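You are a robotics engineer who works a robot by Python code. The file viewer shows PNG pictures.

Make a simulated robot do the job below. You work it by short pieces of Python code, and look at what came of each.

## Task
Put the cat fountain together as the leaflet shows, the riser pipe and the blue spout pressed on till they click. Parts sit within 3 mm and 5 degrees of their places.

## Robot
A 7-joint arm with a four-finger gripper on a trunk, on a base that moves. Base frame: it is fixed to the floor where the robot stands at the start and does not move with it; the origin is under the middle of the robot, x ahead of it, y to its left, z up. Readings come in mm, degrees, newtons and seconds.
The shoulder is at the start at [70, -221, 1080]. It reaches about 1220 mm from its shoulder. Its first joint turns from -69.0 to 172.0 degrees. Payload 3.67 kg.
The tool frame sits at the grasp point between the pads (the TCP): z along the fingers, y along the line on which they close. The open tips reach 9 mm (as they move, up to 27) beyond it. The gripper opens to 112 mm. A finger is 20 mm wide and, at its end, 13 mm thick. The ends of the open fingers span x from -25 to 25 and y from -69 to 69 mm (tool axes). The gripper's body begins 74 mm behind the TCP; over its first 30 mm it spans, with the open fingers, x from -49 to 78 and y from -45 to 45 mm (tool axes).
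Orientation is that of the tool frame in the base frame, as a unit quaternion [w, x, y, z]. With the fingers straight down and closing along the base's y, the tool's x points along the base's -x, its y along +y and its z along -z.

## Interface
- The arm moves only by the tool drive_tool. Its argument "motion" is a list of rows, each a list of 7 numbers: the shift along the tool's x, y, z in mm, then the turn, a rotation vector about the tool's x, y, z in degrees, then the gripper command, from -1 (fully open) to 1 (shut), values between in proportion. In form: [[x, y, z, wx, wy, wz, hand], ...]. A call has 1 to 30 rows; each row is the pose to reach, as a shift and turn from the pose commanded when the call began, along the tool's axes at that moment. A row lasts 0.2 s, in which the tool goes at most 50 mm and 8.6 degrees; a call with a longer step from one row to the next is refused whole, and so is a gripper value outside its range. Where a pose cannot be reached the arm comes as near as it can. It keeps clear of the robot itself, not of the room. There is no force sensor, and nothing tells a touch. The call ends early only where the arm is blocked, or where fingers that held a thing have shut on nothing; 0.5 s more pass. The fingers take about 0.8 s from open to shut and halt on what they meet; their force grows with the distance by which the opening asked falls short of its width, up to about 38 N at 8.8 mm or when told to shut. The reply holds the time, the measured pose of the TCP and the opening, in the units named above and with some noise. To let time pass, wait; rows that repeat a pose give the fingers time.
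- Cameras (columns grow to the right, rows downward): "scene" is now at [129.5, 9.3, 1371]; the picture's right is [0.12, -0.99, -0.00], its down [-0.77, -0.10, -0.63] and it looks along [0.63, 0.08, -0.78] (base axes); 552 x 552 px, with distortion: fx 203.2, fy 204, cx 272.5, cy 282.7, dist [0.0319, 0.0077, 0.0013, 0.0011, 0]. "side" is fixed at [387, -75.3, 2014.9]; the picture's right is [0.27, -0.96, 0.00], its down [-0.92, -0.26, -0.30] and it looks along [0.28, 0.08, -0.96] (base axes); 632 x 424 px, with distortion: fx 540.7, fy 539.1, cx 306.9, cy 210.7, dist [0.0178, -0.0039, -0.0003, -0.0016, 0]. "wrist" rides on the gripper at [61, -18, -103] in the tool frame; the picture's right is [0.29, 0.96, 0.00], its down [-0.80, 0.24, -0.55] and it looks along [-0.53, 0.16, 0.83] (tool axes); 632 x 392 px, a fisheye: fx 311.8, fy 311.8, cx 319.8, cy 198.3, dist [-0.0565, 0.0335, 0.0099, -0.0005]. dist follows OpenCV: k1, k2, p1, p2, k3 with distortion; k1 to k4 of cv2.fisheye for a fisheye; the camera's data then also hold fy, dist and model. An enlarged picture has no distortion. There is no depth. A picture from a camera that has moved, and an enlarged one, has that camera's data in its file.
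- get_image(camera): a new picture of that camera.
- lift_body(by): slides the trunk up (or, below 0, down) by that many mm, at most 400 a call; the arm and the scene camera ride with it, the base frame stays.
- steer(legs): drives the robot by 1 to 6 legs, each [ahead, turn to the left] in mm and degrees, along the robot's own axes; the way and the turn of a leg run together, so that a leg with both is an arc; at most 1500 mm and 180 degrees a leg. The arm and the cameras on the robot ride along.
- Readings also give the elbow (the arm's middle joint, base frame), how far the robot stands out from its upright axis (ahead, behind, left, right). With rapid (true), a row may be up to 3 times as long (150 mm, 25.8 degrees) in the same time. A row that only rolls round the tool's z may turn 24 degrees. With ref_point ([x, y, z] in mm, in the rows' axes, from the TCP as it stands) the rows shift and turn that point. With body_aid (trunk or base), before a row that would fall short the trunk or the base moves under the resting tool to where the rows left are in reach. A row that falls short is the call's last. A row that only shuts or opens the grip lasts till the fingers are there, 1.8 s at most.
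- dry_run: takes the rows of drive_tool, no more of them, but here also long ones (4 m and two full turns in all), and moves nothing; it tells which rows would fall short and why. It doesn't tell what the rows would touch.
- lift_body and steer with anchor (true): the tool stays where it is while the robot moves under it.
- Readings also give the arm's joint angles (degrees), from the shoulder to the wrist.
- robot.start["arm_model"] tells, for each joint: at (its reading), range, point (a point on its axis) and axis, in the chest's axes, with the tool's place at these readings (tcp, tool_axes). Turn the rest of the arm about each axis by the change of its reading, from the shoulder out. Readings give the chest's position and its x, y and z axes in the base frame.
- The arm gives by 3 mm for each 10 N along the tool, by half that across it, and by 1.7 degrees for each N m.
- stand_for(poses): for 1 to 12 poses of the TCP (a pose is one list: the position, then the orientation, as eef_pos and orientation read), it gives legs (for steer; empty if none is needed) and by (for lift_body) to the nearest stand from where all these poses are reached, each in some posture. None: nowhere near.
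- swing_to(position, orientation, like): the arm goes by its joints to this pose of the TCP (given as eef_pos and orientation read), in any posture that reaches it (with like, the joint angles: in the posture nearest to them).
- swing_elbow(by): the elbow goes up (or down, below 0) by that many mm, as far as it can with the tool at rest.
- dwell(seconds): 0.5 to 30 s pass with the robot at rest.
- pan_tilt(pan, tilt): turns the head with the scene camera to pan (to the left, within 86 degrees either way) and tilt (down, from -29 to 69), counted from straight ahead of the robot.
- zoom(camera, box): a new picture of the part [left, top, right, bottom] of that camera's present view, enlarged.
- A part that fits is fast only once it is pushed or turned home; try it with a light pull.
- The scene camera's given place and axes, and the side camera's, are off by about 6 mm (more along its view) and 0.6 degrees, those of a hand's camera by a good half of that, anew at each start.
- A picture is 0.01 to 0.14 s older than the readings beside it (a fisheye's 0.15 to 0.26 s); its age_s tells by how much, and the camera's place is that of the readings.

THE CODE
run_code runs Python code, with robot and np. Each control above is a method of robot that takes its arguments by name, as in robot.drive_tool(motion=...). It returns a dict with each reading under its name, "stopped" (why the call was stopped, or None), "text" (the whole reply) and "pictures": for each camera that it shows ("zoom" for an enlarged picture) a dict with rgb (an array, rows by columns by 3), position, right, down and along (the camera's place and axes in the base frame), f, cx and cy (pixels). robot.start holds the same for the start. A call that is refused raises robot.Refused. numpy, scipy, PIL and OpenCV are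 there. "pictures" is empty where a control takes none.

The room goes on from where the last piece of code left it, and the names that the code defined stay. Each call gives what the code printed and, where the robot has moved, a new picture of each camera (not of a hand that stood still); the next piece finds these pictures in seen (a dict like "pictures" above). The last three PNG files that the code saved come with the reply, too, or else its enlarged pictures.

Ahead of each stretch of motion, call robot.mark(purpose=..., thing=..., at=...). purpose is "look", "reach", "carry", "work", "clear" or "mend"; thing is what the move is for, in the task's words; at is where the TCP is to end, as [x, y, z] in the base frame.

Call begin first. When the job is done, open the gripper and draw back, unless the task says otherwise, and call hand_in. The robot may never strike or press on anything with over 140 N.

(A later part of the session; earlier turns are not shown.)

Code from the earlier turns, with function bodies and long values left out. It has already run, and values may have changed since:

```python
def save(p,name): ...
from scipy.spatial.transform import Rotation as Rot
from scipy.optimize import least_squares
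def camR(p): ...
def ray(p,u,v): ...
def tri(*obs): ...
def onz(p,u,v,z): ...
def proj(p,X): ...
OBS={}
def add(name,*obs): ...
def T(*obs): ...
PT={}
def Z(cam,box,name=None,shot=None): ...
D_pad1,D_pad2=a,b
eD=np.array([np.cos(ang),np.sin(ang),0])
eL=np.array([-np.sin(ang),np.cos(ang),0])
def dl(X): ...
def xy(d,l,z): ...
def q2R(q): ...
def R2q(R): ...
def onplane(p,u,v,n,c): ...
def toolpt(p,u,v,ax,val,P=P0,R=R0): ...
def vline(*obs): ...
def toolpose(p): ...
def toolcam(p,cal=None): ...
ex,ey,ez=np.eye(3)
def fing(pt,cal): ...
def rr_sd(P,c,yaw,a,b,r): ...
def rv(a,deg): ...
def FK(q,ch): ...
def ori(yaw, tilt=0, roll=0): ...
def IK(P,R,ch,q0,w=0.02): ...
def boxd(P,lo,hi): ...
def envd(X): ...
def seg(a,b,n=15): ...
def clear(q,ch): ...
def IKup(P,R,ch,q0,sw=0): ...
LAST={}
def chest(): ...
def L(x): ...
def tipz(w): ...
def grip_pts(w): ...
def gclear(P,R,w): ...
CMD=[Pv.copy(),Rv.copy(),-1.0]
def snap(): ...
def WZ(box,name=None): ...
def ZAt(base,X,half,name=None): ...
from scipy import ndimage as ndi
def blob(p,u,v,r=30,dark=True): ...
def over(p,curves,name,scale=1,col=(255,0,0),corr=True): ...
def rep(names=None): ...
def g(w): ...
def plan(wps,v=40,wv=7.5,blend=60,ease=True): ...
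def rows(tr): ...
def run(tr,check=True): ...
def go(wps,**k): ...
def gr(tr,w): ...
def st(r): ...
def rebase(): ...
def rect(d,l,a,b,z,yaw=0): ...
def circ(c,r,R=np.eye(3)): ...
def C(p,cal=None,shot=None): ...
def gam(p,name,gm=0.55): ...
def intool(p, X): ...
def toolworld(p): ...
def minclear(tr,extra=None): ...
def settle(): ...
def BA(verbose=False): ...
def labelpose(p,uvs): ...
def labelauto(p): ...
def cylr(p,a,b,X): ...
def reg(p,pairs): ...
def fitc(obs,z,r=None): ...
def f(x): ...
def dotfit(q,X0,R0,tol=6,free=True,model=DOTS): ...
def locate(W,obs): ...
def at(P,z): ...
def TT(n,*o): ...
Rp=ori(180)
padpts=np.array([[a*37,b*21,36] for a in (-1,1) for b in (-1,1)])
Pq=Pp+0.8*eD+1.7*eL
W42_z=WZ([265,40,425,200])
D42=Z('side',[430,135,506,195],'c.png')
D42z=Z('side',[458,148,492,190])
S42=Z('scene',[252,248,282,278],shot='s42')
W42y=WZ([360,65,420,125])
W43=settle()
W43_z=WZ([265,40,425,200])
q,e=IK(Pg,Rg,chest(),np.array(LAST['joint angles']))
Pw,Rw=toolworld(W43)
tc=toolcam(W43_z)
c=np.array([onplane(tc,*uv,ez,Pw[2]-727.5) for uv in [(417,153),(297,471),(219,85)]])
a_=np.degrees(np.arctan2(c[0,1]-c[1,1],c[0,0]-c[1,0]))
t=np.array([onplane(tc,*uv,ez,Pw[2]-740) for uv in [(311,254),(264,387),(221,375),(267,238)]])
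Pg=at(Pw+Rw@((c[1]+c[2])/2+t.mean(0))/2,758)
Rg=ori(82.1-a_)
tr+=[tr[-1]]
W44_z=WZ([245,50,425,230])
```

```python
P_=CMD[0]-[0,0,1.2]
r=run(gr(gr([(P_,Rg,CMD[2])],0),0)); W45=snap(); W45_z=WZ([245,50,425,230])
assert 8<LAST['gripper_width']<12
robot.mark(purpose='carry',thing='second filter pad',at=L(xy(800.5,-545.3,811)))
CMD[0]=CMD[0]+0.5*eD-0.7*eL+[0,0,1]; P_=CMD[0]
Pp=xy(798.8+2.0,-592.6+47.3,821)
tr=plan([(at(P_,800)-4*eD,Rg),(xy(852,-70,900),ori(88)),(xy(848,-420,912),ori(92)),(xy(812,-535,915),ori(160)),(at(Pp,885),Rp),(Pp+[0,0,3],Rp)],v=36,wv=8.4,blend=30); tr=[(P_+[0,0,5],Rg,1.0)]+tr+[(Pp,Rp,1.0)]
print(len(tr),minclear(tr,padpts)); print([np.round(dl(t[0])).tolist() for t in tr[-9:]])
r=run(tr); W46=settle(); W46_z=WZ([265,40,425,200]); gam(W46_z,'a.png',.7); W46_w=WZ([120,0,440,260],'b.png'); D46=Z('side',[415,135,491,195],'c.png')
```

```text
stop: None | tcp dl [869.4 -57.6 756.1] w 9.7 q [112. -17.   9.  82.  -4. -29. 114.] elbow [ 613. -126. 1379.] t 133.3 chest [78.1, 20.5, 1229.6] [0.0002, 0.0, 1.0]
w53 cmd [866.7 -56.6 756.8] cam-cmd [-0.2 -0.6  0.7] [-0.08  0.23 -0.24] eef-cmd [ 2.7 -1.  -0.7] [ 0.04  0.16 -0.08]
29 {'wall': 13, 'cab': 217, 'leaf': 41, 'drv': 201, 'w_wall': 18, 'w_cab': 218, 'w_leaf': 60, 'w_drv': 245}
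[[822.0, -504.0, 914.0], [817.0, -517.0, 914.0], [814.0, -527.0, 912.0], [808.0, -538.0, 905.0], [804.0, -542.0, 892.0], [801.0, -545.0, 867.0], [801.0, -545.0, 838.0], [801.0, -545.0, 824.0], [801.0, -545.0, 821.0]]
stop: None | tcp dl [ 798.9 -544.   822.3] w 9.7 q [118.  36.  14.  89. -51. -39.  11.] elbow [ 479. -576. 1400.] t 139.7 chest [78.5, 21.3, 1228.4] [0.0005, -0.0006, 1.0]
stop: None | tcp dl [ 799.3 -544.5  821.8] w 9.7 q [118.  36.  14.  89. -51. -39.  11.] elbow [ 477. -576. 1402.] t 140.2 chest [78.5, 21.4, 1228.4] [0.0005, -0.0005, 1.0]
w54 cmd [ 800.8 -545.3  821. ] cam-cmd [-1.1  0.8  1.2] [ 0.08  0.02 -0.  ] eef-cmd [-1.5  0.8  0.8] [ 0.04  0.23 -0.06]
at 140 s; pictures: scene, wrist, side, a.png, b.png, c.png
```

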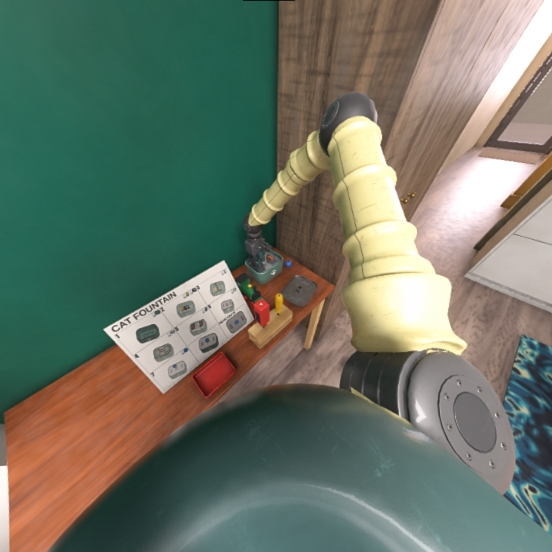

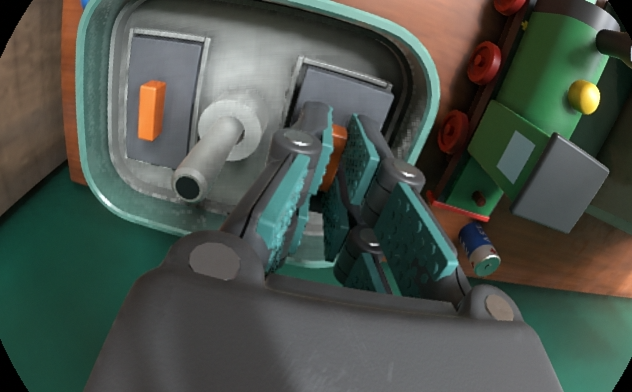

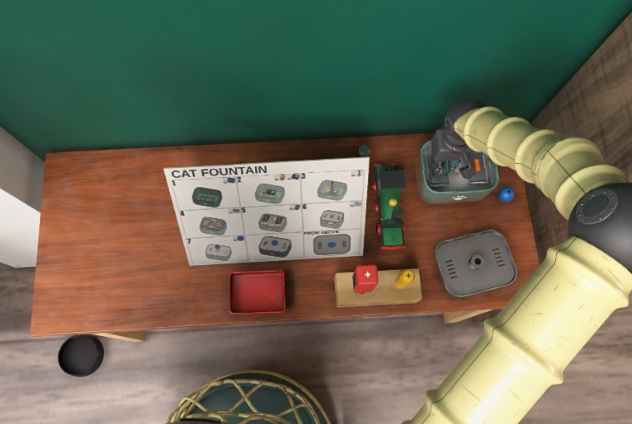

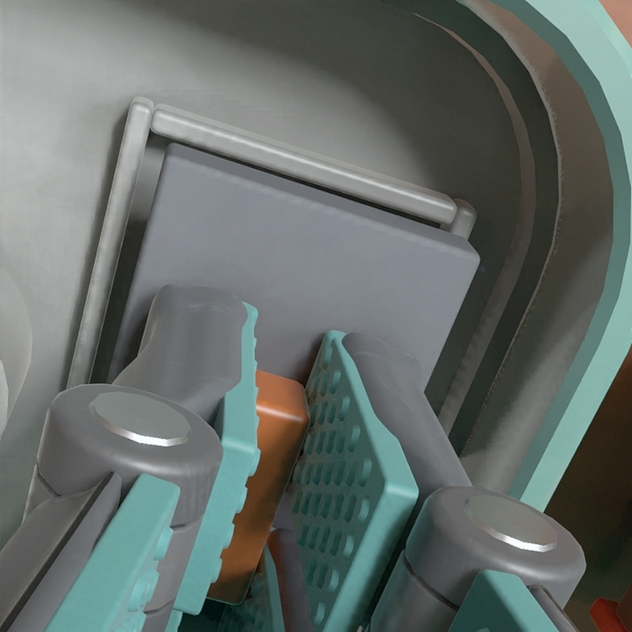

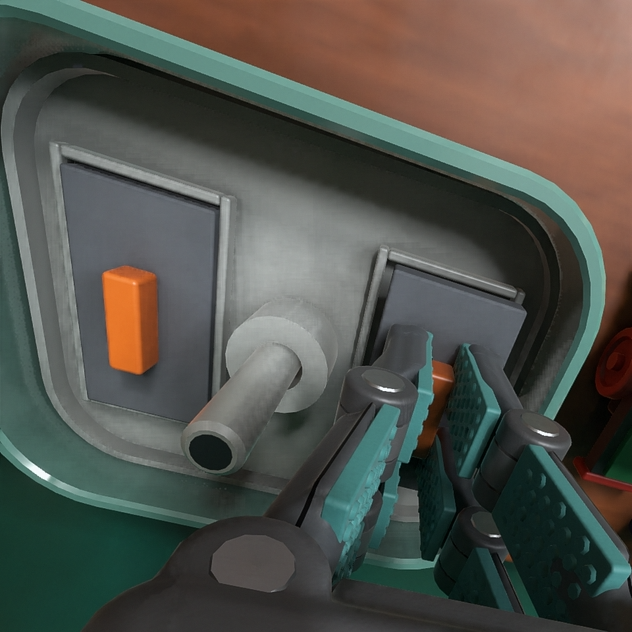

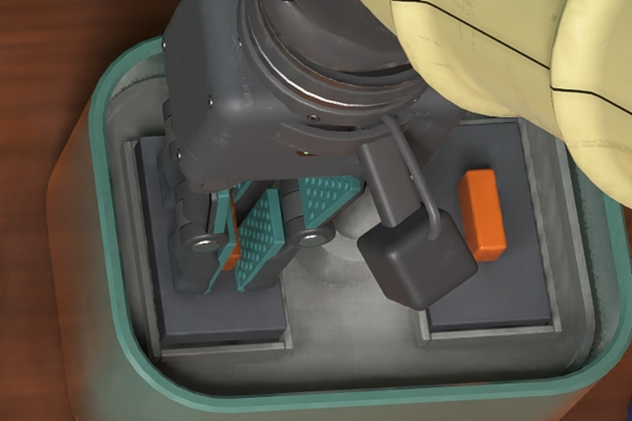

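```python
tc=toolcam(W46_z)
ref=np.array([onplane(tc,167,122,ez,35.4),onplane(tc,491,225,ez,35.4)]); print(ref,ref.mean(0),np.linalg.norm(ref[0]-ref[1]))
cur=np.array([onplane(tc,152,121,ez,46.3),onplane(tc,455,214,ez,46.3)]); print(cur,cur.mean(0),np.linalg.norm(cur[0]-cur[1]))
dp_=onplane(tc,481,256,ez,32)-onplane(tc,481,251,ez,32); print(dp_)
sh=cur.mean(0)-ref.mean(0)-dp_; sh[2]=0; print(sh)
Pq=Pp+Rp@sh
r=run([(Pq-[0,0,z],Rp,1.0) for z in (.7,2,4,6.5,9,11,12.5,13)]); W47=snap(); W47_z=WZ([265,40,425,200]); gam(W47_z,'a.png',.7); W47_w=WZ([120,0,440,260],'b.png'); D47=Z('side',[415,135,491,195],'c.png')
```

```text
[[ 40.6  -21.38  35.4 ]
 [ 41.08  22.11  35.4 ]] [40.84  0.36 35.4 ] 43.48908612642073
[[ 38.54 -23.3   46.3 ]
 [ 39.41  20.04  46.3 ]] [38.98 -1.63 46.3 ] 43.342844050100865
[-0.57  0.27  0.  ]
[-1.29 -2.26  0.  ]
stop: None | tcp dl [ 801.4 -547.2  812.1] w 9.7 q [117.  36.  15.  88. -50. -39.  10.] elbow [ 486. -576. 1392.] t 142.0 chest [76.8, 21.9, 1230.2] [-0.0003, -0.0005, 1.0]
w55 cmd [ 802.1 -547.6  808. ] cam-cmd [ 0.8 -0.   3.8] [ 0.02 -0.15 -0.11] eef-cmd [-0.7  0.3  4.1] [ 0.    0.   -0.06]
at 142 s; pictures: scene, wrist, side, a.png, b.png, c.png
```

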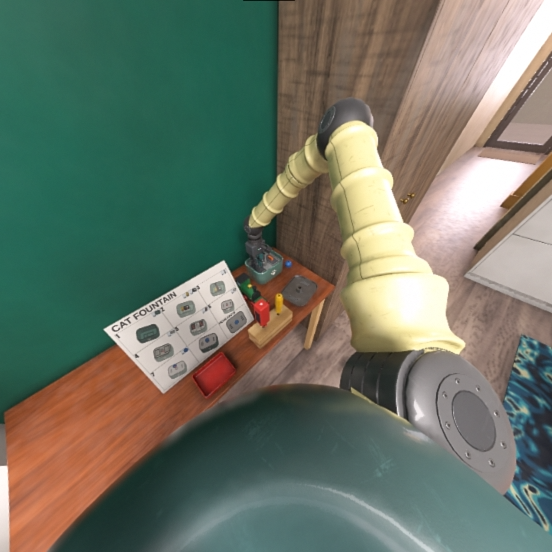

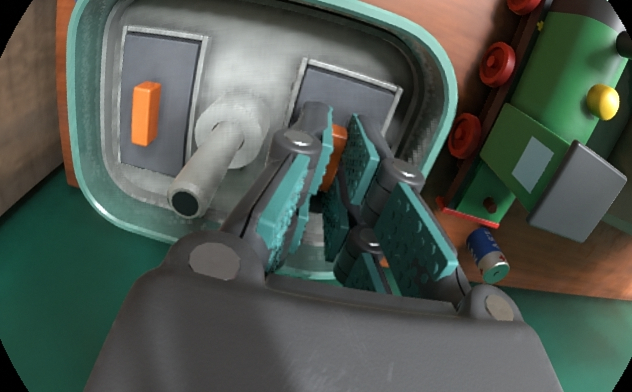

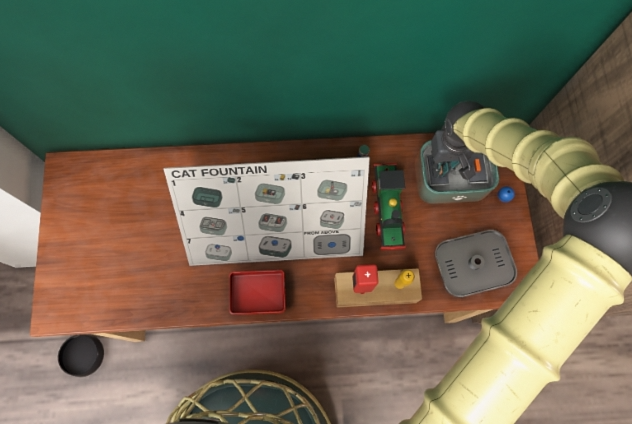

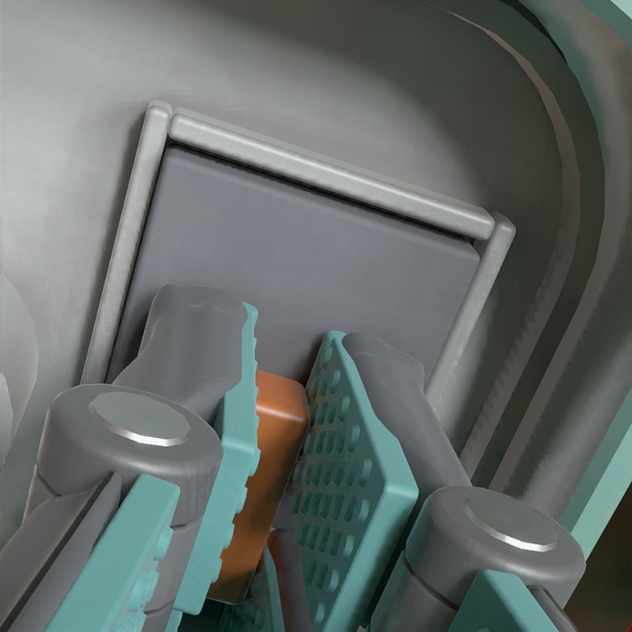

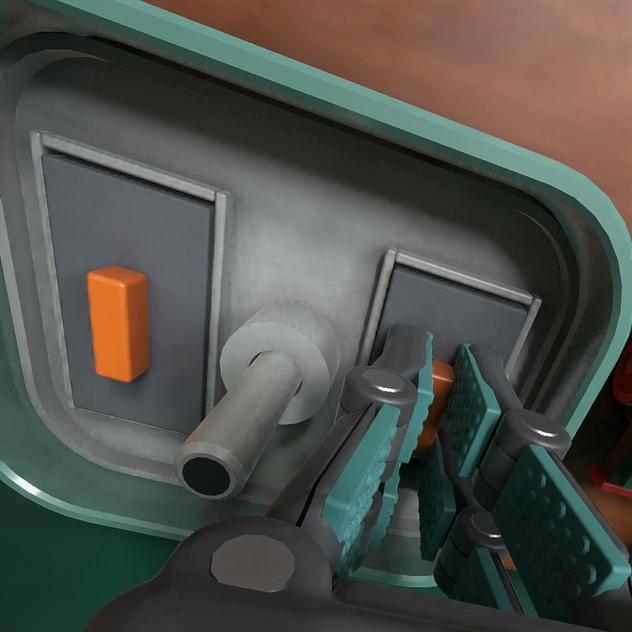

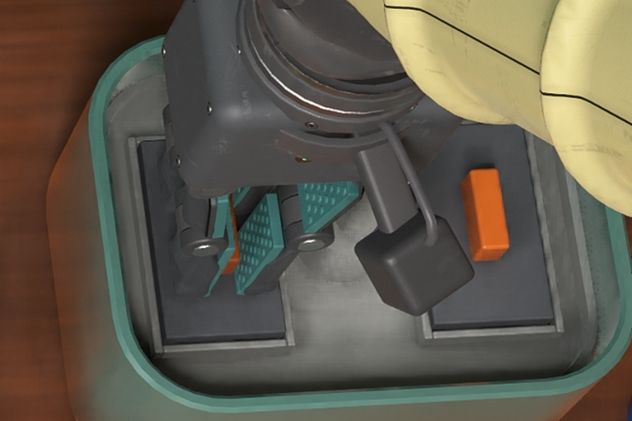

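```python
robot.mark(purpose='clear',thing='second filter pad',at=L(at(Pq,900)))
r=run(gr([(at(Pq,810.5),Rp,1.0)],20))
e=dl(PT['slot0']+PT['slot1']-PT['slot2']-PT['slot3']); ly=np.degrees(np.arctan2(e[1],e[0]))+90; print(ly,dl(PT['lid_hub']),dl(np.mean([PT['slot%d'%i] for i in range(4)],0)),np.linalg.norm(e)/4,np.linalg.norm(PT['slot0']-PT['slot1']))
Rl=ori(ly); Pl=at(PT['lid_hub'],759)
robot.mark(purpose='reach',thing='lid',at=L(Pl))
tr=plan([(at(Pq,840),Rp),(at(Pq,895),Rp,22),(at(Pl,880)+25*eD,Rl,44),(at(Pl,830),Rl),(at(Pl,801),Rl)],v=36,blend=30); tr+=[(at(Pl,798),Rl,g(44))]
print(len(tr),minclear(tr)); print([np.round(dl(t[0])).tolist() for t in tr[:7]])
r=run(tr); W48=settle(); print(clear(np.array(LAST['joint angles']),chest())); W48_z=WZ([245,60,425,240],'a.png'); W48_w=WZ([130,0,520,280],'b.png'); D48=Z('side',[414,132,506,208]); S48=Z('scene',[240,238,298,290],'c.png',shot='s48')
```

```text
stop: None | tcp dl [ 801.1 -546.8  812.1] w 20.1 q [117.  36.  14.  88. -50. -39.  10.] elbow [ 480. -575. 1393.] t 142.7 chest [79.3, 21.9, 1228.2] [0.0003, -0.0005, 1.0]
190.741674286209 [ 571.67 -618.53  750.22] [ 571.67 -618.5   727.57] 60.01092532737828 40.08003601017144
13 {'wall': 79, 'cab': 137, 'leaf': 153, 'drv': 138, 'w_wall': 83, 'w_cab': 144, 'w_leaf': 167, 'w_drv': 153}
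[[802.0, -548.0, 828.0], [802.0, -548.0, 862.0], [789.0, -552.0, 891.0], [757.0, -563.0, 892.0], [724.0, -574.0, 889.0], [692.0, -586.0, 887.0], [659.0, -597.0, 885.0]]
stop: None | tcp dl [ 569.8 -619.1  794.2] w 44.0 q [134.  49.  -8. 111. -71. -27.   7.] elbow [ 342. -659. 1439.] t 145.9 chest [79.4, 21.7, 1228.4] [0.0005, -0.0006, 1.0]
stop: None | tcp dl [ 570.  -619.   794.3] w 44.0 q [134.  49.  -8. 111. -71. -27.   7.] elbow [ 342. -659. 1439.] t 146.4 chest [79.4, 21.7, 1228.4] [0.0004, -0.0007, 1.0]
w56 cmd [ 571.7 -618.5  798. ] cam-cmd [-0.8  0.6 -1.7] [ 0.29 -0.08  0.05] eef-cmd [-1.7 -0.5 -3.7] [ 0.23 -0.02 -0.04]
{'wall': (303, 'fore'), 'cab': (114, 'fore'), 'leaf': (245, 'wrist'), 'drv': (135, 'wrist')}
at 146 s; pictures: scene, wrist, side, a.png, b.png, c.png
```

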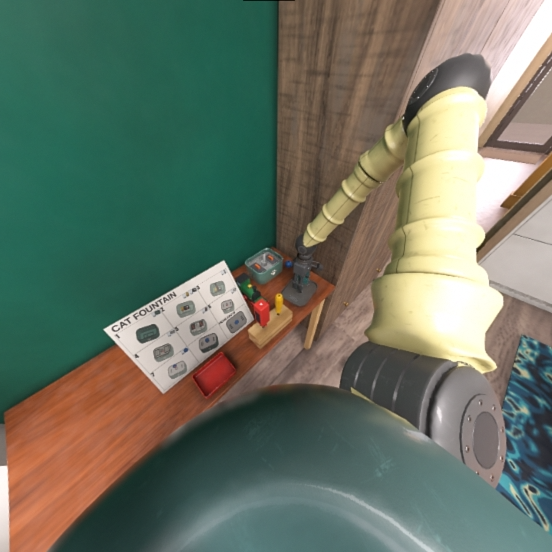

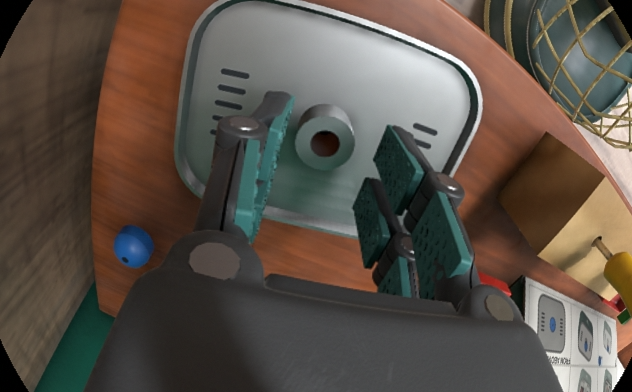

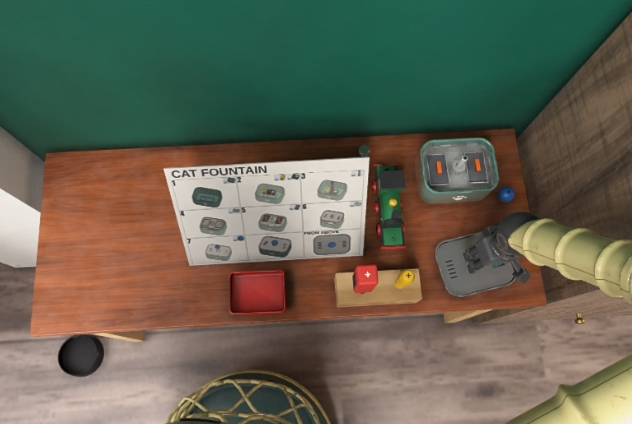

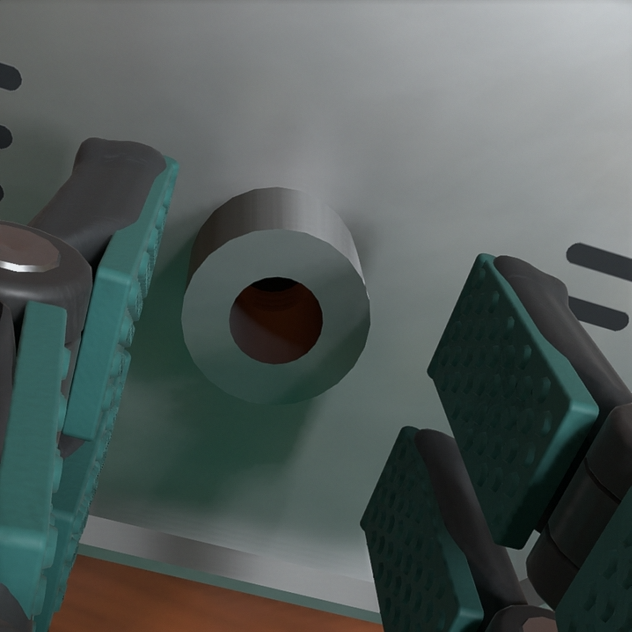

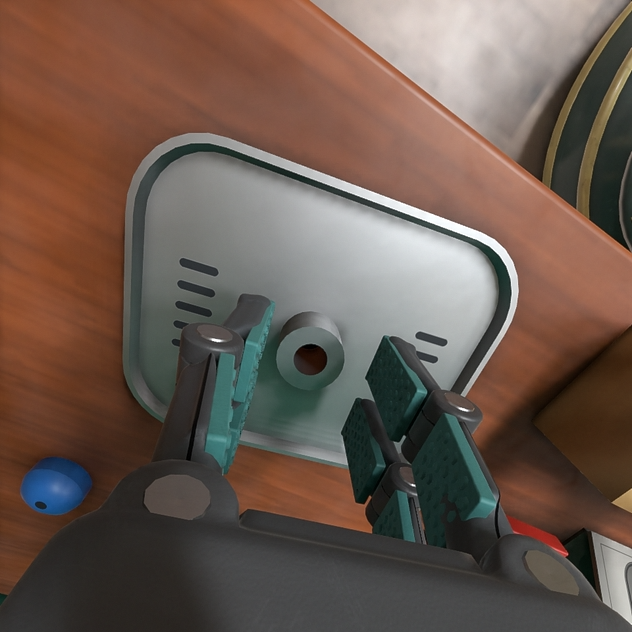

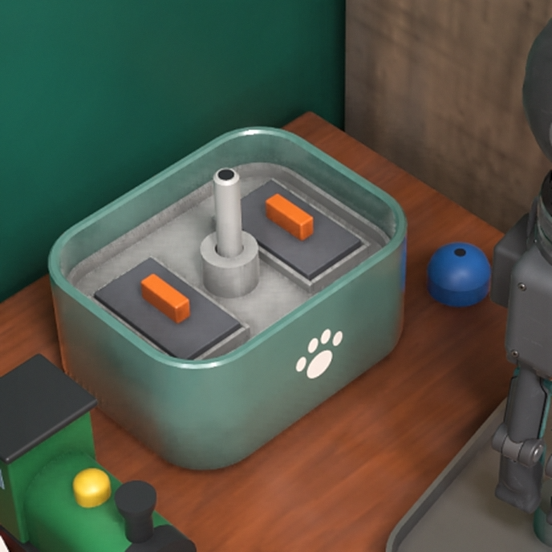

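```python
add('lid_hub',(W48_z,276,320.7)); add('slot3',(W48_w,*blob(W48_w,199,267.5,24))); add('slot1',(W48_w,*blob(W48_w,432,339,20)))
a=ZAt(W48,PT['spout_hole'],30); uv=proj(C(a),PT['spout_hole'])[0]; print(uv); 
add('pipe3',(D48,*blob(D48,343,142,14)),(S48,*blob(S48,227,175,12)),(W46_w,*blob(W46_w,209,452,26))); add('paw',(S48,*blob(S48,320,364,22,False))); add('spout_hole',(S48,*blob(S48,460,252.5,9)))
print([OBS['pipe3'][i][1:] for i in range(3)],OBS['paw'][-1][1:],OBS['spout_hole'][-1][1:])
BA(); rep(['lid_hub','slot1','slot3','pipe3','pipe2','spout_hole'])
print(intool(W48,PT['lid_hub']),intool(W48,PT['slot1']),intool(W48,PT['slot3']))
CMD[0]=toolworld(W48)[0].copy(); Pl=at(PT['lid_hub'],759)
tr=plan([(Pl+[0,0,25],Rl),(Pl,Rl)],v=16,blend=8); tr+=[tr[-1]]
r=run(gr(gr(tr,0),0)); W49=snap(); W49_z=WZ([245,60,425,240],'a.png'); W49_w=WZ([130,0,520,280],'b.png'); save(D48,'c.png')
```

```text
[350.19 294.62]
[(np.float64(343.671974522293), np.float64(142.1624203821656)), (np.float64(225.48461538461538), np.float64(174.18461538461537)), (np.float64(210.22508591065292), np.float64(451.9647766323024))] (np.float64(319.07710280373834), np.float64(363.75467289719626)) (np.float64(459.7076923076923), np.float64(251.92307692307693))
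cost 61.90384659228734 218
{'scene': array([-1.34,  1.39, 10.55, -0.12, -0.5 ,  0.17]), 'side': array([-0.25,  1.65,  1.72, -0.41,  0.19,  0.28]), 'wrist': array([-3.13,  1.57, -4.72,  0.02,  0.  , -0.16]), 'stA': array([ 0.68,  1.05, -0.02,  0.  ,  0.  , -0.08]), 'stB': array([-0.46,  0.84,  0.14, -0.  , -0.01, -0.03])}
{'w0': array([-0.1 ,  0.06, -0.07,  0.09,  0.03, -0.02]), 'w1': array([-0.49,  0.04,  0.96,  0.05,  0.02,  0.01]), 'w2': array([ 0.99,  0.11,  0.09,  0.05, -0.06, -0.06]), 'w6': array([-0.64, -2.12,  1.2 , -0.13, -0.07, -0.11]), 'w7': array([ 0.09,  1.05,  0.6 ,  0.03,  0.  , -0.09]), 'w9': array([-0.6 ,  0.3 ,  3.52, -0.06,  0.05,  0.06]), 'w16': array([ 0.06,  0.85, -0.75,  0.04,  0.01,  0.03]), 'w12': array([-0.88,  0.03, -0.66, -0.02,  0.03,  0.07]), 'w28': array([ 0.12,  0.06,  0.62, -0.02, -0.01,  0.07]), 'w27': array([ 1.86,  0.49,  0.83,  0.04, -0.04, -0.04]), 'w35': array([ 0.2 ,  0.41,  0.05,  0.03, -0.  , -0.  ]), 'w36': array([ 0.39, -0.5 ,  1.08, -0.01, -0.02, -0.01]), 'w39': array([ 0.26, -0.35, -1.4 , -0.09, -0.01,  0.04]), 'w56': array([-0.24, -1.  , -0.21, -0.04,  0.02, -0.02]), 'w54': array([-0.08,  0.6 , -0.11,  0.01,  0.  ,  0.01])}
lid_hub [ 571.7 -618.2  750.6] [0.7, 0.3, 0.4, 0.4, 0.4]
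slot1 [ 540.9 -563.1  727.9] [0.7, 1.2, 0.7, 0.8, 0.3]
slot3 [ 563.3 -681.   727.9] [0.6, 0.2, 0.1, 0.3, 0.9, 0.6]
pipe3 [ 798.4 -592.8  848.4] [0.4, 0.1, 0.2]
pipe2 [ 798.1 -592.   848.7] [0.1, 0.1, 0.2]
spout_hole [ 743.6 -724.   743.8] [1.0, 1.0, 0.2, 0.3, 1.0, 1.0, 0.2, 0.3, 0.6, 0.2]
[-1.38  0.17 45.52] [18.62 59.94 68.42] [ 18.64 -60.    67.93]
stop: None | tcp dl [ 571.5 -618.1  759. ] w 28.3 q [129.  48.  -6. 109. -72. -24.   8.] elbow [ 366. -655. 1415.] t 148.2 chest [79.3, 21.7, 1228.2] [0.0003, -0.0006, 1.0]
w57 cmd [ 571.7 -618.2  759. ] cam-cmd [-0.7 -0.4  1.7] [0.31 0.1  0.14] eef-cmd [-0.2  0.1  0. ] [0.24 0.1  0.1 ]
at 148 s; pictures: scene, wrist, side, a.png, b.png, c.png
```

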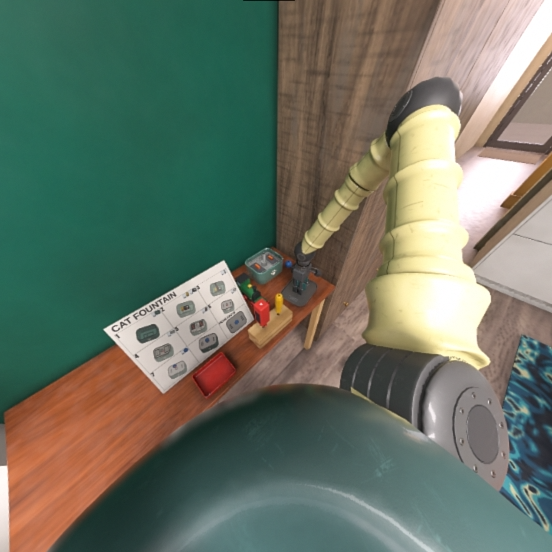

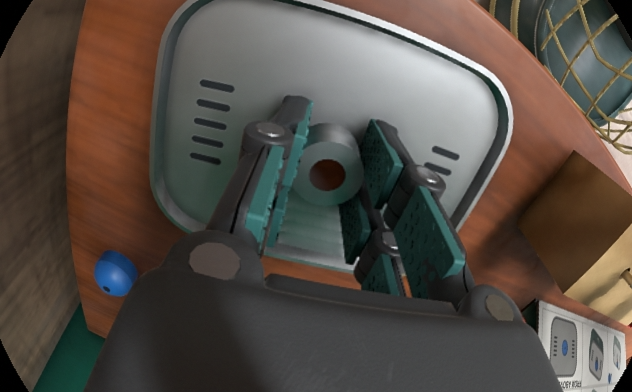

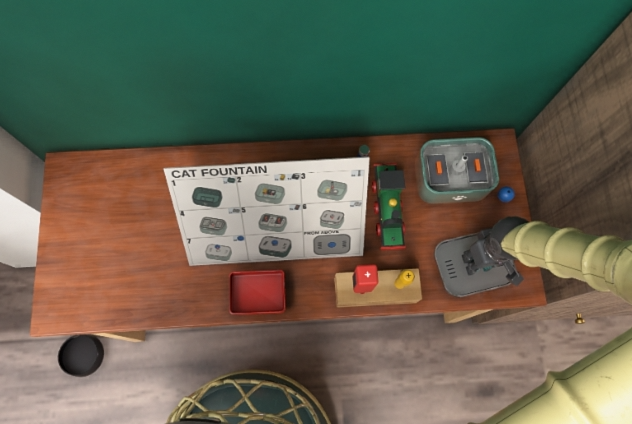

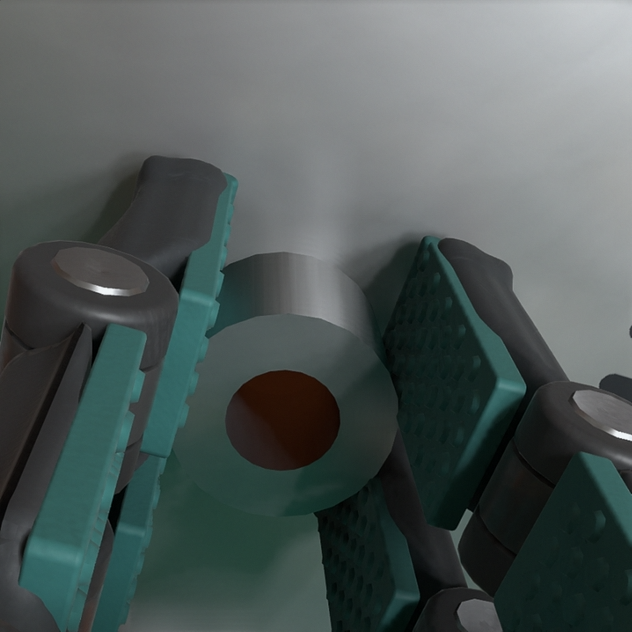

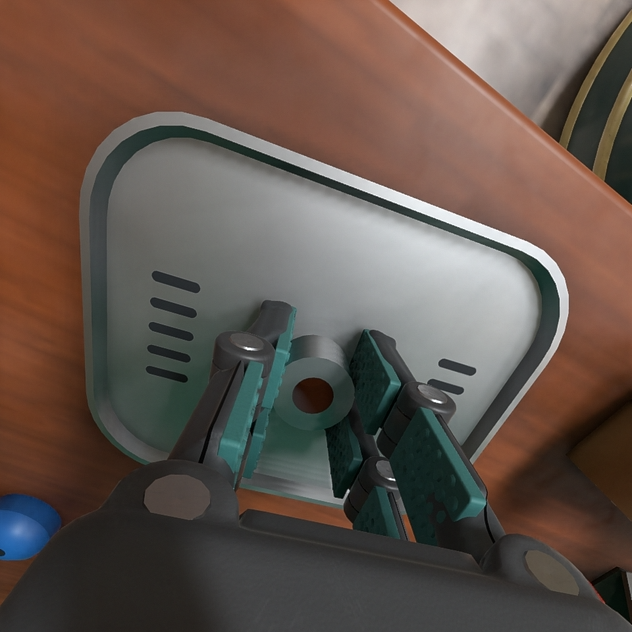

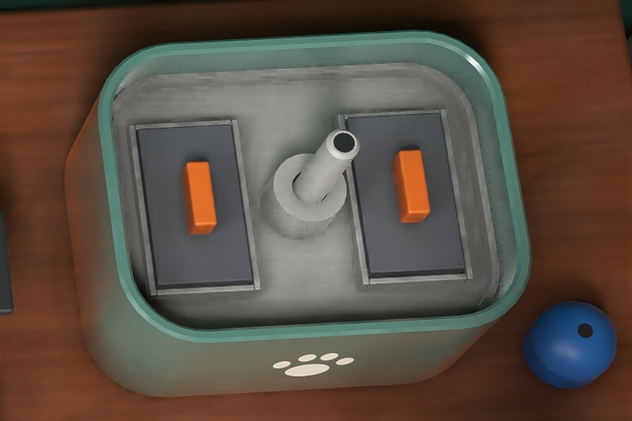

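```python
SL=np.array([[x,y,0.] for y in (-60,60) for x in (20,10,0,-10,-20)])
def slotfit(q,X0,R0,idx,free=True):
    gimg=ndi.gaussian_filter(np.asarray(q['rgb']).astype(float)[...,1],.7); uv=proj(q,SL@R0.T+X0); sc=np.linalg.norm(uv[0]-uv[1])
    bg=ndi.grey_closing(gimg,size=int(sc*1.0)|1); m=gimg<0.78*bg; lab,n=ndi.label(m); cs=np.array(ndi.center_of_mass(m,lab,range(1,n+1)))[:,::-1]; ar=ndi.sum(m,lab,range(1,n+1)); cs=cs[ar>sc*sc*.15]
    U=np.array([cs[np.argmin(np.linalg.norm(cs-uv[i],axis=1))] for i in idx])
    f=lambda x:np.r_[(proj(q,SL[idx]@(R0@Rot.from_rotvec(np.radians(x[3:])).as_matrix()).T+x[:3])-U).ravel(),x[3:5]*(0.5 if free else 100)]
    s=least_squares(f,np.r_[X0,0,0,0],loss='soft_l1',f_scale=.5); print('res',s.fun.round(1)); return s.x
xl=slotfit(toolcam(W49_w),np.array([0,0,31.5]),np.eye(3),[0,1,2,3,4,5]); print(xl,onplane(toolcam(W49_z),282.5,420,ez,xl[2]-22.7))
Rq=ori(180.05+xl[5]); Pq=at(PT['pipe3'],895)-Rq@np.r_[xl[:2],0]; print(dl(Pq))
lidpts=np.array([[a*71,b*91,40] for a in np.linspace(-1,1,5) for b in np.linspace(-1,1,7)])
robot.mark(purpose='carry',thing='lid',at=L(at(Pq,838)))
tr=plan([(at(Pl,800),Rl),(at(Pl,925)+25*eD,ori(187)),(at(Pq,930),Rq),(Pq+[0,0,3],Rq)],v=32,blend=35); tr=[(Pl+[0,0,4],Rl,1.0)]+tr+[(Pq,Rq,1.0)]
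print(len(tr),minclear(tr,lidpts)); print([np.round(dl(t[0])).tolist() for t in tr])
r=run(tr); W50=settle(); W50_w=WZ([130,0,520,280],'a.png'); xl=slotfit(toolcam(W50_w),xl[:3],np.eye(3),[0,1,2,3,4,5]); print(xl); D50=Z('side',[420,110,520,200],'b.png'); b=ZAt(W50,PT['whistle'],30,'c.png'); print(proj(C(b),PT['whistle']))
```

```text
res [ 0.1  0.2  0.1  0.1 -0.1 -0.  -0.1 -0.1 -0.2 -0.2  0.1 -0.1  0.  -0. ]
[-0.78  0.08 32.59  0.03 -0.09  0.06] [-0.48  0.38  9.89]
[ 797.67 -592.91  895.  ]
16 {'wall': 61, 'cab': 87, 'leaf': 154, 'drv': 94, 'w_wall': 87, 'w_cab': 145, 'w_leaf': 233, 'w_drv': 143}
[[572.0, -618.0, 763.0], [572.0, -618.0, 774.0], [573.0, -618.0, 804.0], [579.0, -618.0, 834.0], [584.0, -618.0, 864.0], [590.0, -618.0, 893.0], [606.0, -617.0, 919.0], [635.0, -613.0, 926.0], [665.0, -610.0, 927.0], [695.0, -606.0, 927.0], [725.0, -602.0, 928.0], [755.0, -598.0, 929.0], [785.0, -595.0, 927.0], [798.0, -593.0, 910.0], [798.0, -593.0, 898.0], [798.0, -593.0, 895.0]]
stop: None | tcp dl [ 797.7 -592.8  897.4] w 28.3 q [126.  40.  13.  88. -49. -46.   5.] elbow [ 434. -596. 1437.] t 151.9 chest [79.6, 21.5, 1228.4] [0.0005, -0.0008, 1.0]
stop: None | tcp dl [ 797.7 -593.3  897.4] w 28.3 q [126.  40.  13.  88. -49. -46.   5.] elbow [ 436. -596. 1436.] t 152.4 chest [79.6, 21.6, 1228.4] [0.0006, -0.0007, 1.0]
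w58 cmd [ 797.7 -592.9  895. ] cam-cmd [ 0.7 -1.3  2.9] [ 0.21  0.04 -0.09] eef-cmd [-0.  -0.4  2.4] [ 0.11 -0.02 -0.06]
res [ 0.1  0.2 -0.  -0.   0.1  0.  -0.1 -0.  -0.1 -0.1  0.1 -0.   0.  -0.1]
[-0.78  0.06 32.59  0.09 -0.1   0.07]
[[300.88 272.26]]
at 152 s; pictures: scene, wrist, side, a.png, b.png, c.png
```

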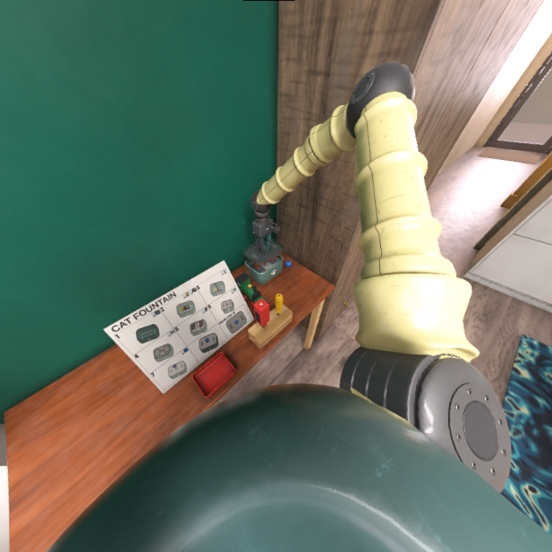

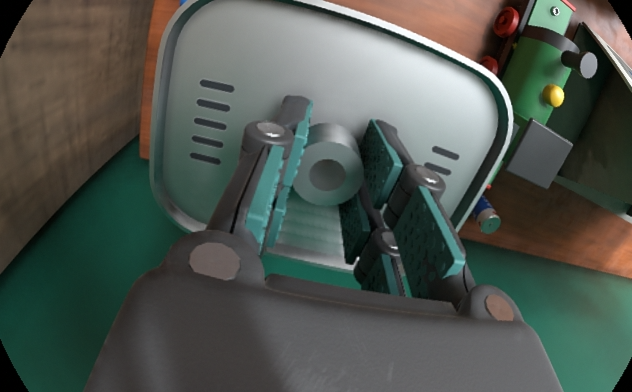

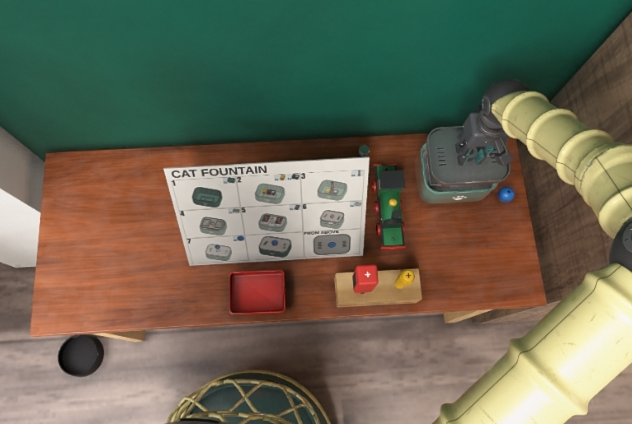

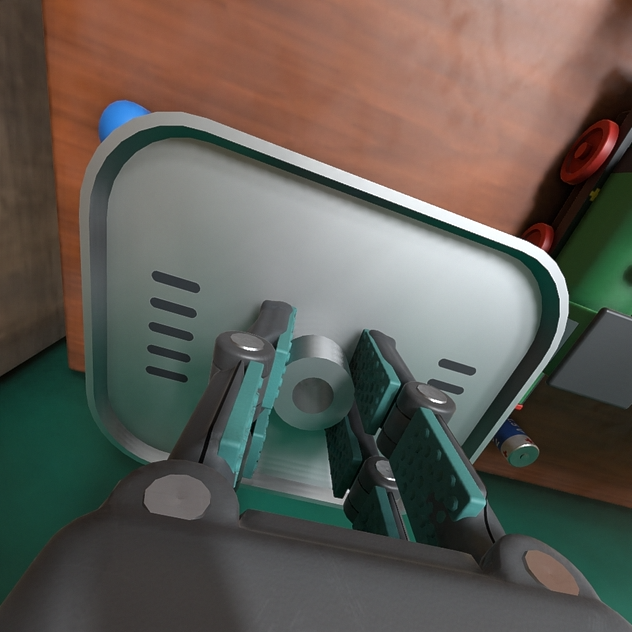

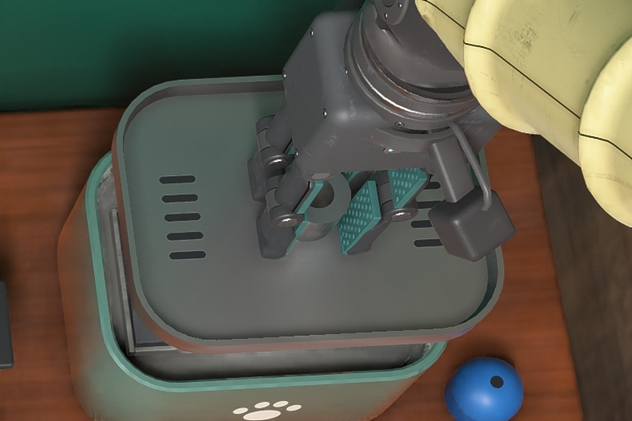

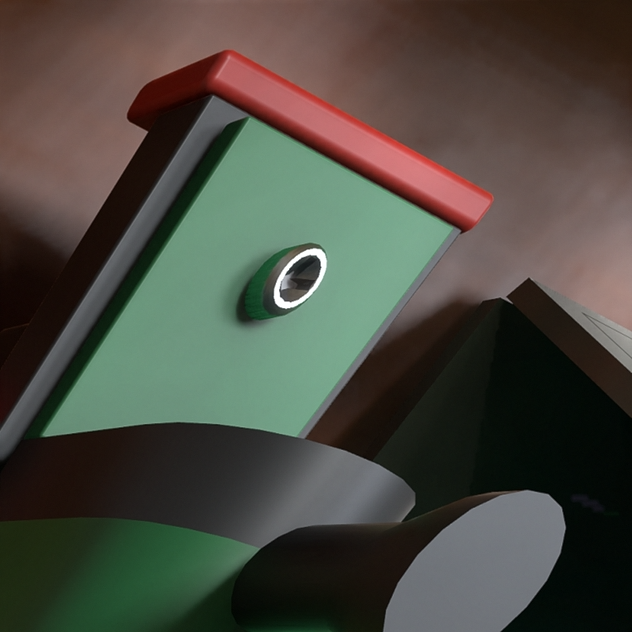

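```python
Pw,Rw=locate(W50,[(b,PT['whistle'],(299,278)),(W50_w,PT['batt'],(523,456))]); X1=Pw+Rw@xl[:3]
q=C(D50); pts=np.array([onz(q,*blob(D50,u,v,22),X1[2]) for u,v in [(177,179.5),(180,198),(182.5,217),(185,236),(187.5,255)]])
X2=pts.mean(0)-60*Rw[:,1]; print(dl(X1),dl(X2))
sh=PT['pipe3']-(X1+X2)/2; sh[2]=0; print(dl(sh)); assert np.linalg.norm(sh)<3
CMD[0]=Pw.copy(); Pq=Pw+sh
r=run([(at(Pq,z),Rq,1.0) for z in (896,893.5,890,886.5,883,879.5,876,874)]); W51=snap(); W51_z=WZ([285,130,370,215]); gam(W51_z,'b.png',.6); W51_w=WZ([130,0,520,280]); print(slotfit(toolcam(W51_w),xl[:3],np.eye(3),[0,1,2,3,4,5]))
```

```text
shot [-0.33 -0.28  0.05 -0.   -0.01  0.07] res [-0.29 -0.31  1.48  0.82]
[ 798.68 -594.15  865.39] [ 798.2  -593.2   865.18]
[0.   0.84 0.  ]
stop: None | tcp dl [ 798.8 -593.9  871.6] w 28.3 q [123.  39.  13.  87. -48. -44.   5.] elbow [ 447. -596. 1423.] t 154.4 chest [79.6, 21.6, 1228.4] [0.0006, -0.0007, 1.0]
w59 cmd [ 797.9 -593.5  874. ] cam-cmd [-0.9  0.5 -1.5] [ 0.13 -0.03 -0.05] eef-cmd [ 0.9 -0.4 -2.4] [ 0.11 -0.02 -0.06]
res [ 0.   0.2  0.  -0.   0.  -0.  -0.1 -0.  -0.1 -0.1  0.  -0.   0.1 -0.1]
[-0.77  0.06 32.58  0.12 -0.13  0.09]
at 154 s; pictures: scene, wrist, side, b.png
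```

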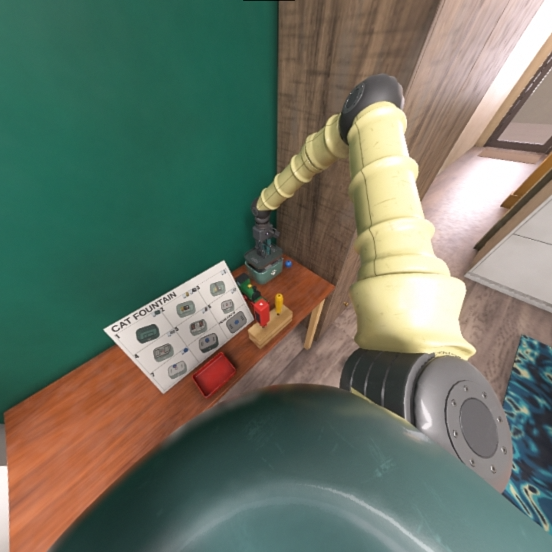

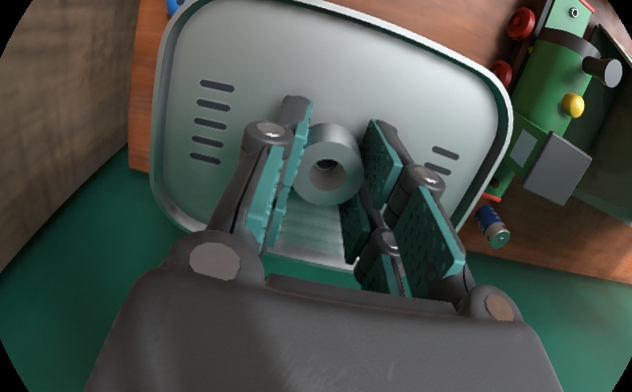

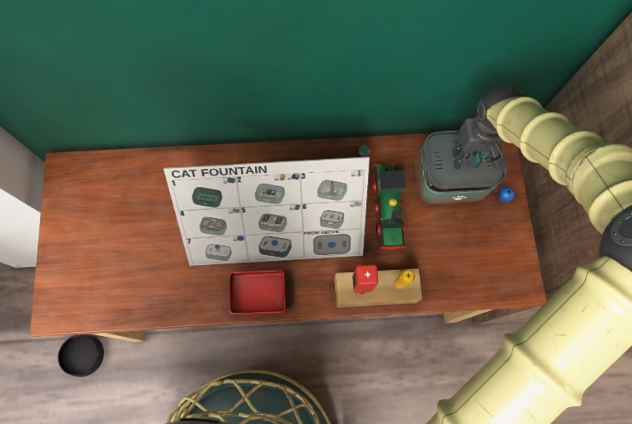

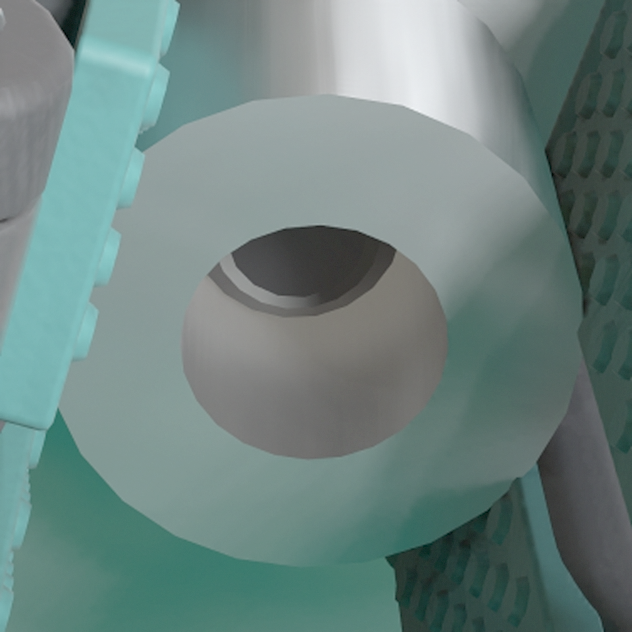

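```python
Pq=Pq+0.3*eL
r=run([(at(Pq,z),Rq,1.0) for z in (868,859,851,846,842.5,839.5,837.5,837)]); W52=snap(); W52_w=WZ([130,0,520,280],'a.png'); print(slotfit(toolcam(W52_w),xl[:3],np.eye(3),[0,1,2,3,4,5])); D52=Z('side',[414,125,510,208],'b.png'); S52=Z('scene',[240,238,290,288],'c.png',shot='s52')
```

```text
stop: None | tcp dl [ 799.9 -592.4  838.9] w 27.7 q [120.  39.  14.  86. -49. -42.   5.] elbow [ 458. -594. 1399.] t 156.0 chest [78.5, 21.4, 1230.8] [-0.0001, -0.0007, 1.0]
w60 cmd [ 797.9 -593.2  837. ] cam-cmd [1.1 0.5 2.4] [ 0.09 -0.16  0.02] eef-cmd [2.  0.8 1.9] [ 0.09 -0.13 -0.06]
res [ 0.1  0.1 -0.1 -0.1  0.1 -0.  -0.   0.  -0.1 -0.   0.  -0.   0.   0. ]
[-0.74  0.09 32.34  0.    0.02 -0.  ]
at 156 s; pictures: scene, wrist, side, a.png, b.png, c.png
```

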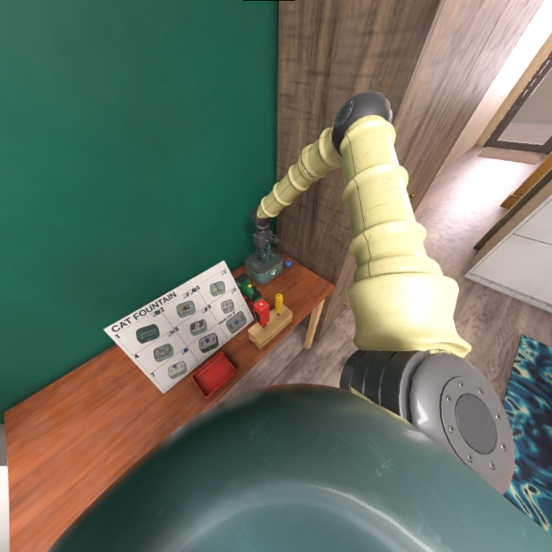

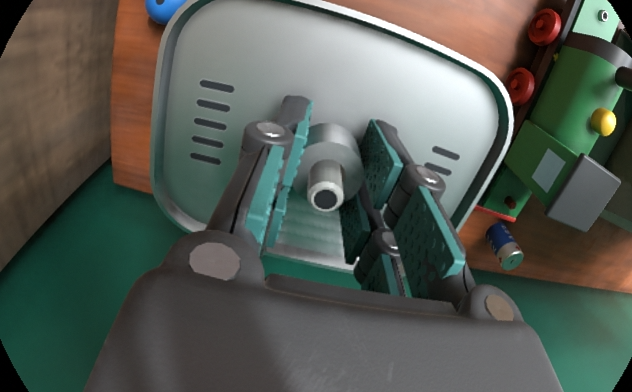

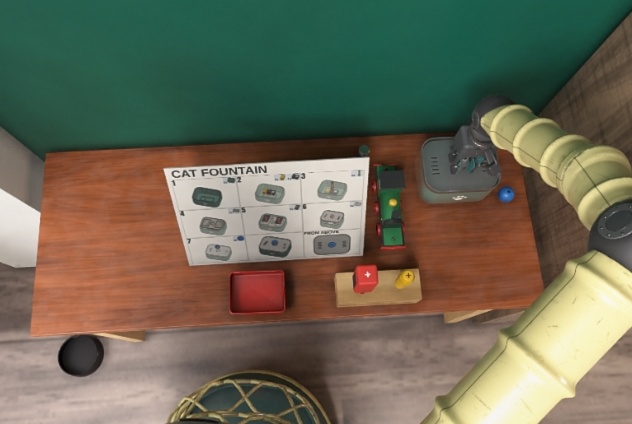

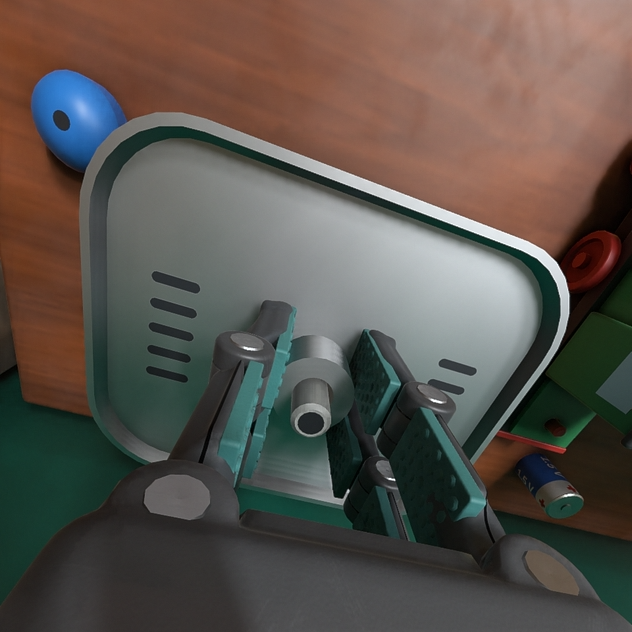

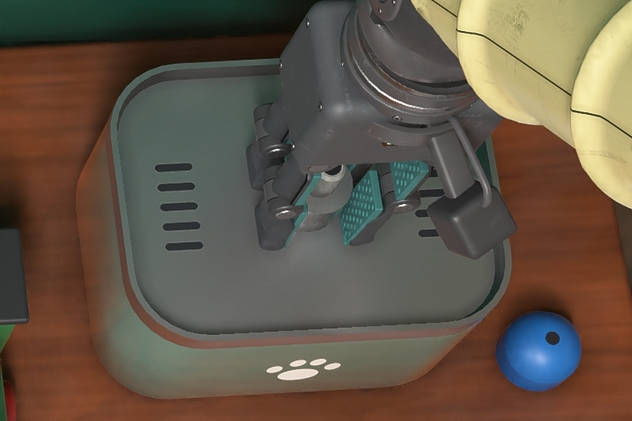

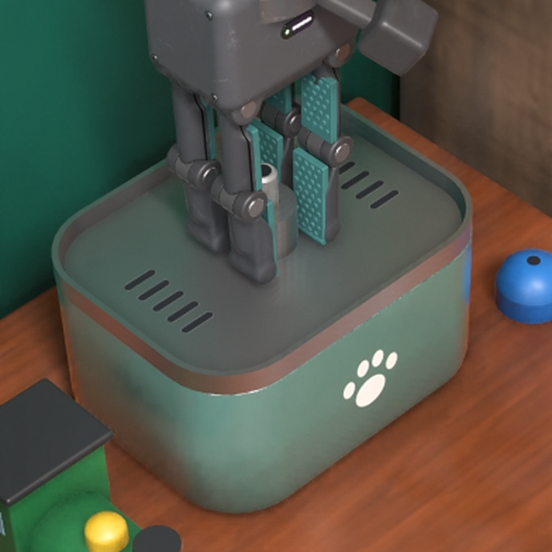

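```python
robot.mark(purpose='clear',thing='lid',at=L(at(Pq,895)))
r=run(gr([(at(Pq,839.3)+0.5*eD,Rq,1.0)],44))
Rs=ori(90); Ps=at(PT['spout_hole'],750.5)
robot.mark(purpose='reach',thing='blue spout',at=L(Ps))
tr=plan([(at(Pq,862),Rq),(at(Pq,902),ori(176),46),(at(Ps,895),ori(100),52),(at(Ps,850),Rs),(at(Ps,797),Rs)],v=32,wv=8.4,blend=22); tr+=[(at(Ps,794),Rs,g(52))]
print(len(tr),minclear(tr)); print([np.round(dl(t[0])).tolist() for t in tr])
r=run(tr); W53=settle(); print(clear(np.array(LAST['joint angles']),chest())); W53_z=WZ([245,60,425,240],'a.png'); D53=Z('side',[414,125,510,208],'b.png'); S53=Z('scene',[245,232,305,292],'c.png',shot='s53')
```

```text
stop: None | tcp dl [ 798.7 -591.2  838.9] w 43.9 q [120.  39.  14.  86. -49. -42.   5.] elbow [ 460. -595. 1400.] t 156.8 chest [78.9, 21.4, 1230.7] [0.0003, -0.0007, 1.0]
17 {'wall': 83, 'cab': 35, 'leaf': 197, 'drv': 232, 'w_wall': 87, 'w_cab': 39, 'w_leaf': 217, 'w_drv': 276}
[[798.0, -593.0, 854.0], [798.0, -593.0, 885.0], [794.0, -603.0, 899.0], [789.0, -614.0, 901.0], [783.0, -628.0, 900.0], [778.0, -642.0, 899.0], [772.0, -655.0, 899.0], [767.0, -669.0, 898.0], [761.0, -682.0, 897.0], [755.0, -696.0, 896.0], [750.0, -709.0, 895.0], [746.0, -719.0, 890.0], [744.0, -724.0, 863.0], [744.0, -724.0, 833.0], [744.0, -724.0, 809.0], [744.0, -724.0, 797.0], [744.0, -724.0, 794.0]]
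stop: None | tcp dl [ 742.2 -722.3  791.6] w 53.4 q [118.  37.  -3.  79. -24. -36.  68.] elbow [ 469. -593. 1386.] t 160.6 chest [78.9, 20.0, 1229.6] [0.0004, -0.0007, 1.0]
stop: None | tcp dl [ 742.2 -722.2  791.6] w 53.4 q [118.  38.  -3.  79. -24. -36.  68.] elbow [ 469. -593. 1386.] t 161.1 chest [78.9, 20.0, 1229.5] [0.0005, -0.0007, 1.0]
w61 cmd [ 743.6 -724.   794. ] cam-cmd [-0.6  2.2 -0.6] [-0.15  0.25  0.2 ] eef-cmd [-1.4  1.8 -2.4] [-0.04  0.25  0.17]
{'wall': (132, 'fore'), 'cab': (29, 'fore'), 'leaf': (315, 'fore'), 'drv': (272, 'fore')}
at 161 s; pictures: scene, wrist, side, a.png, b.png, c.png
```

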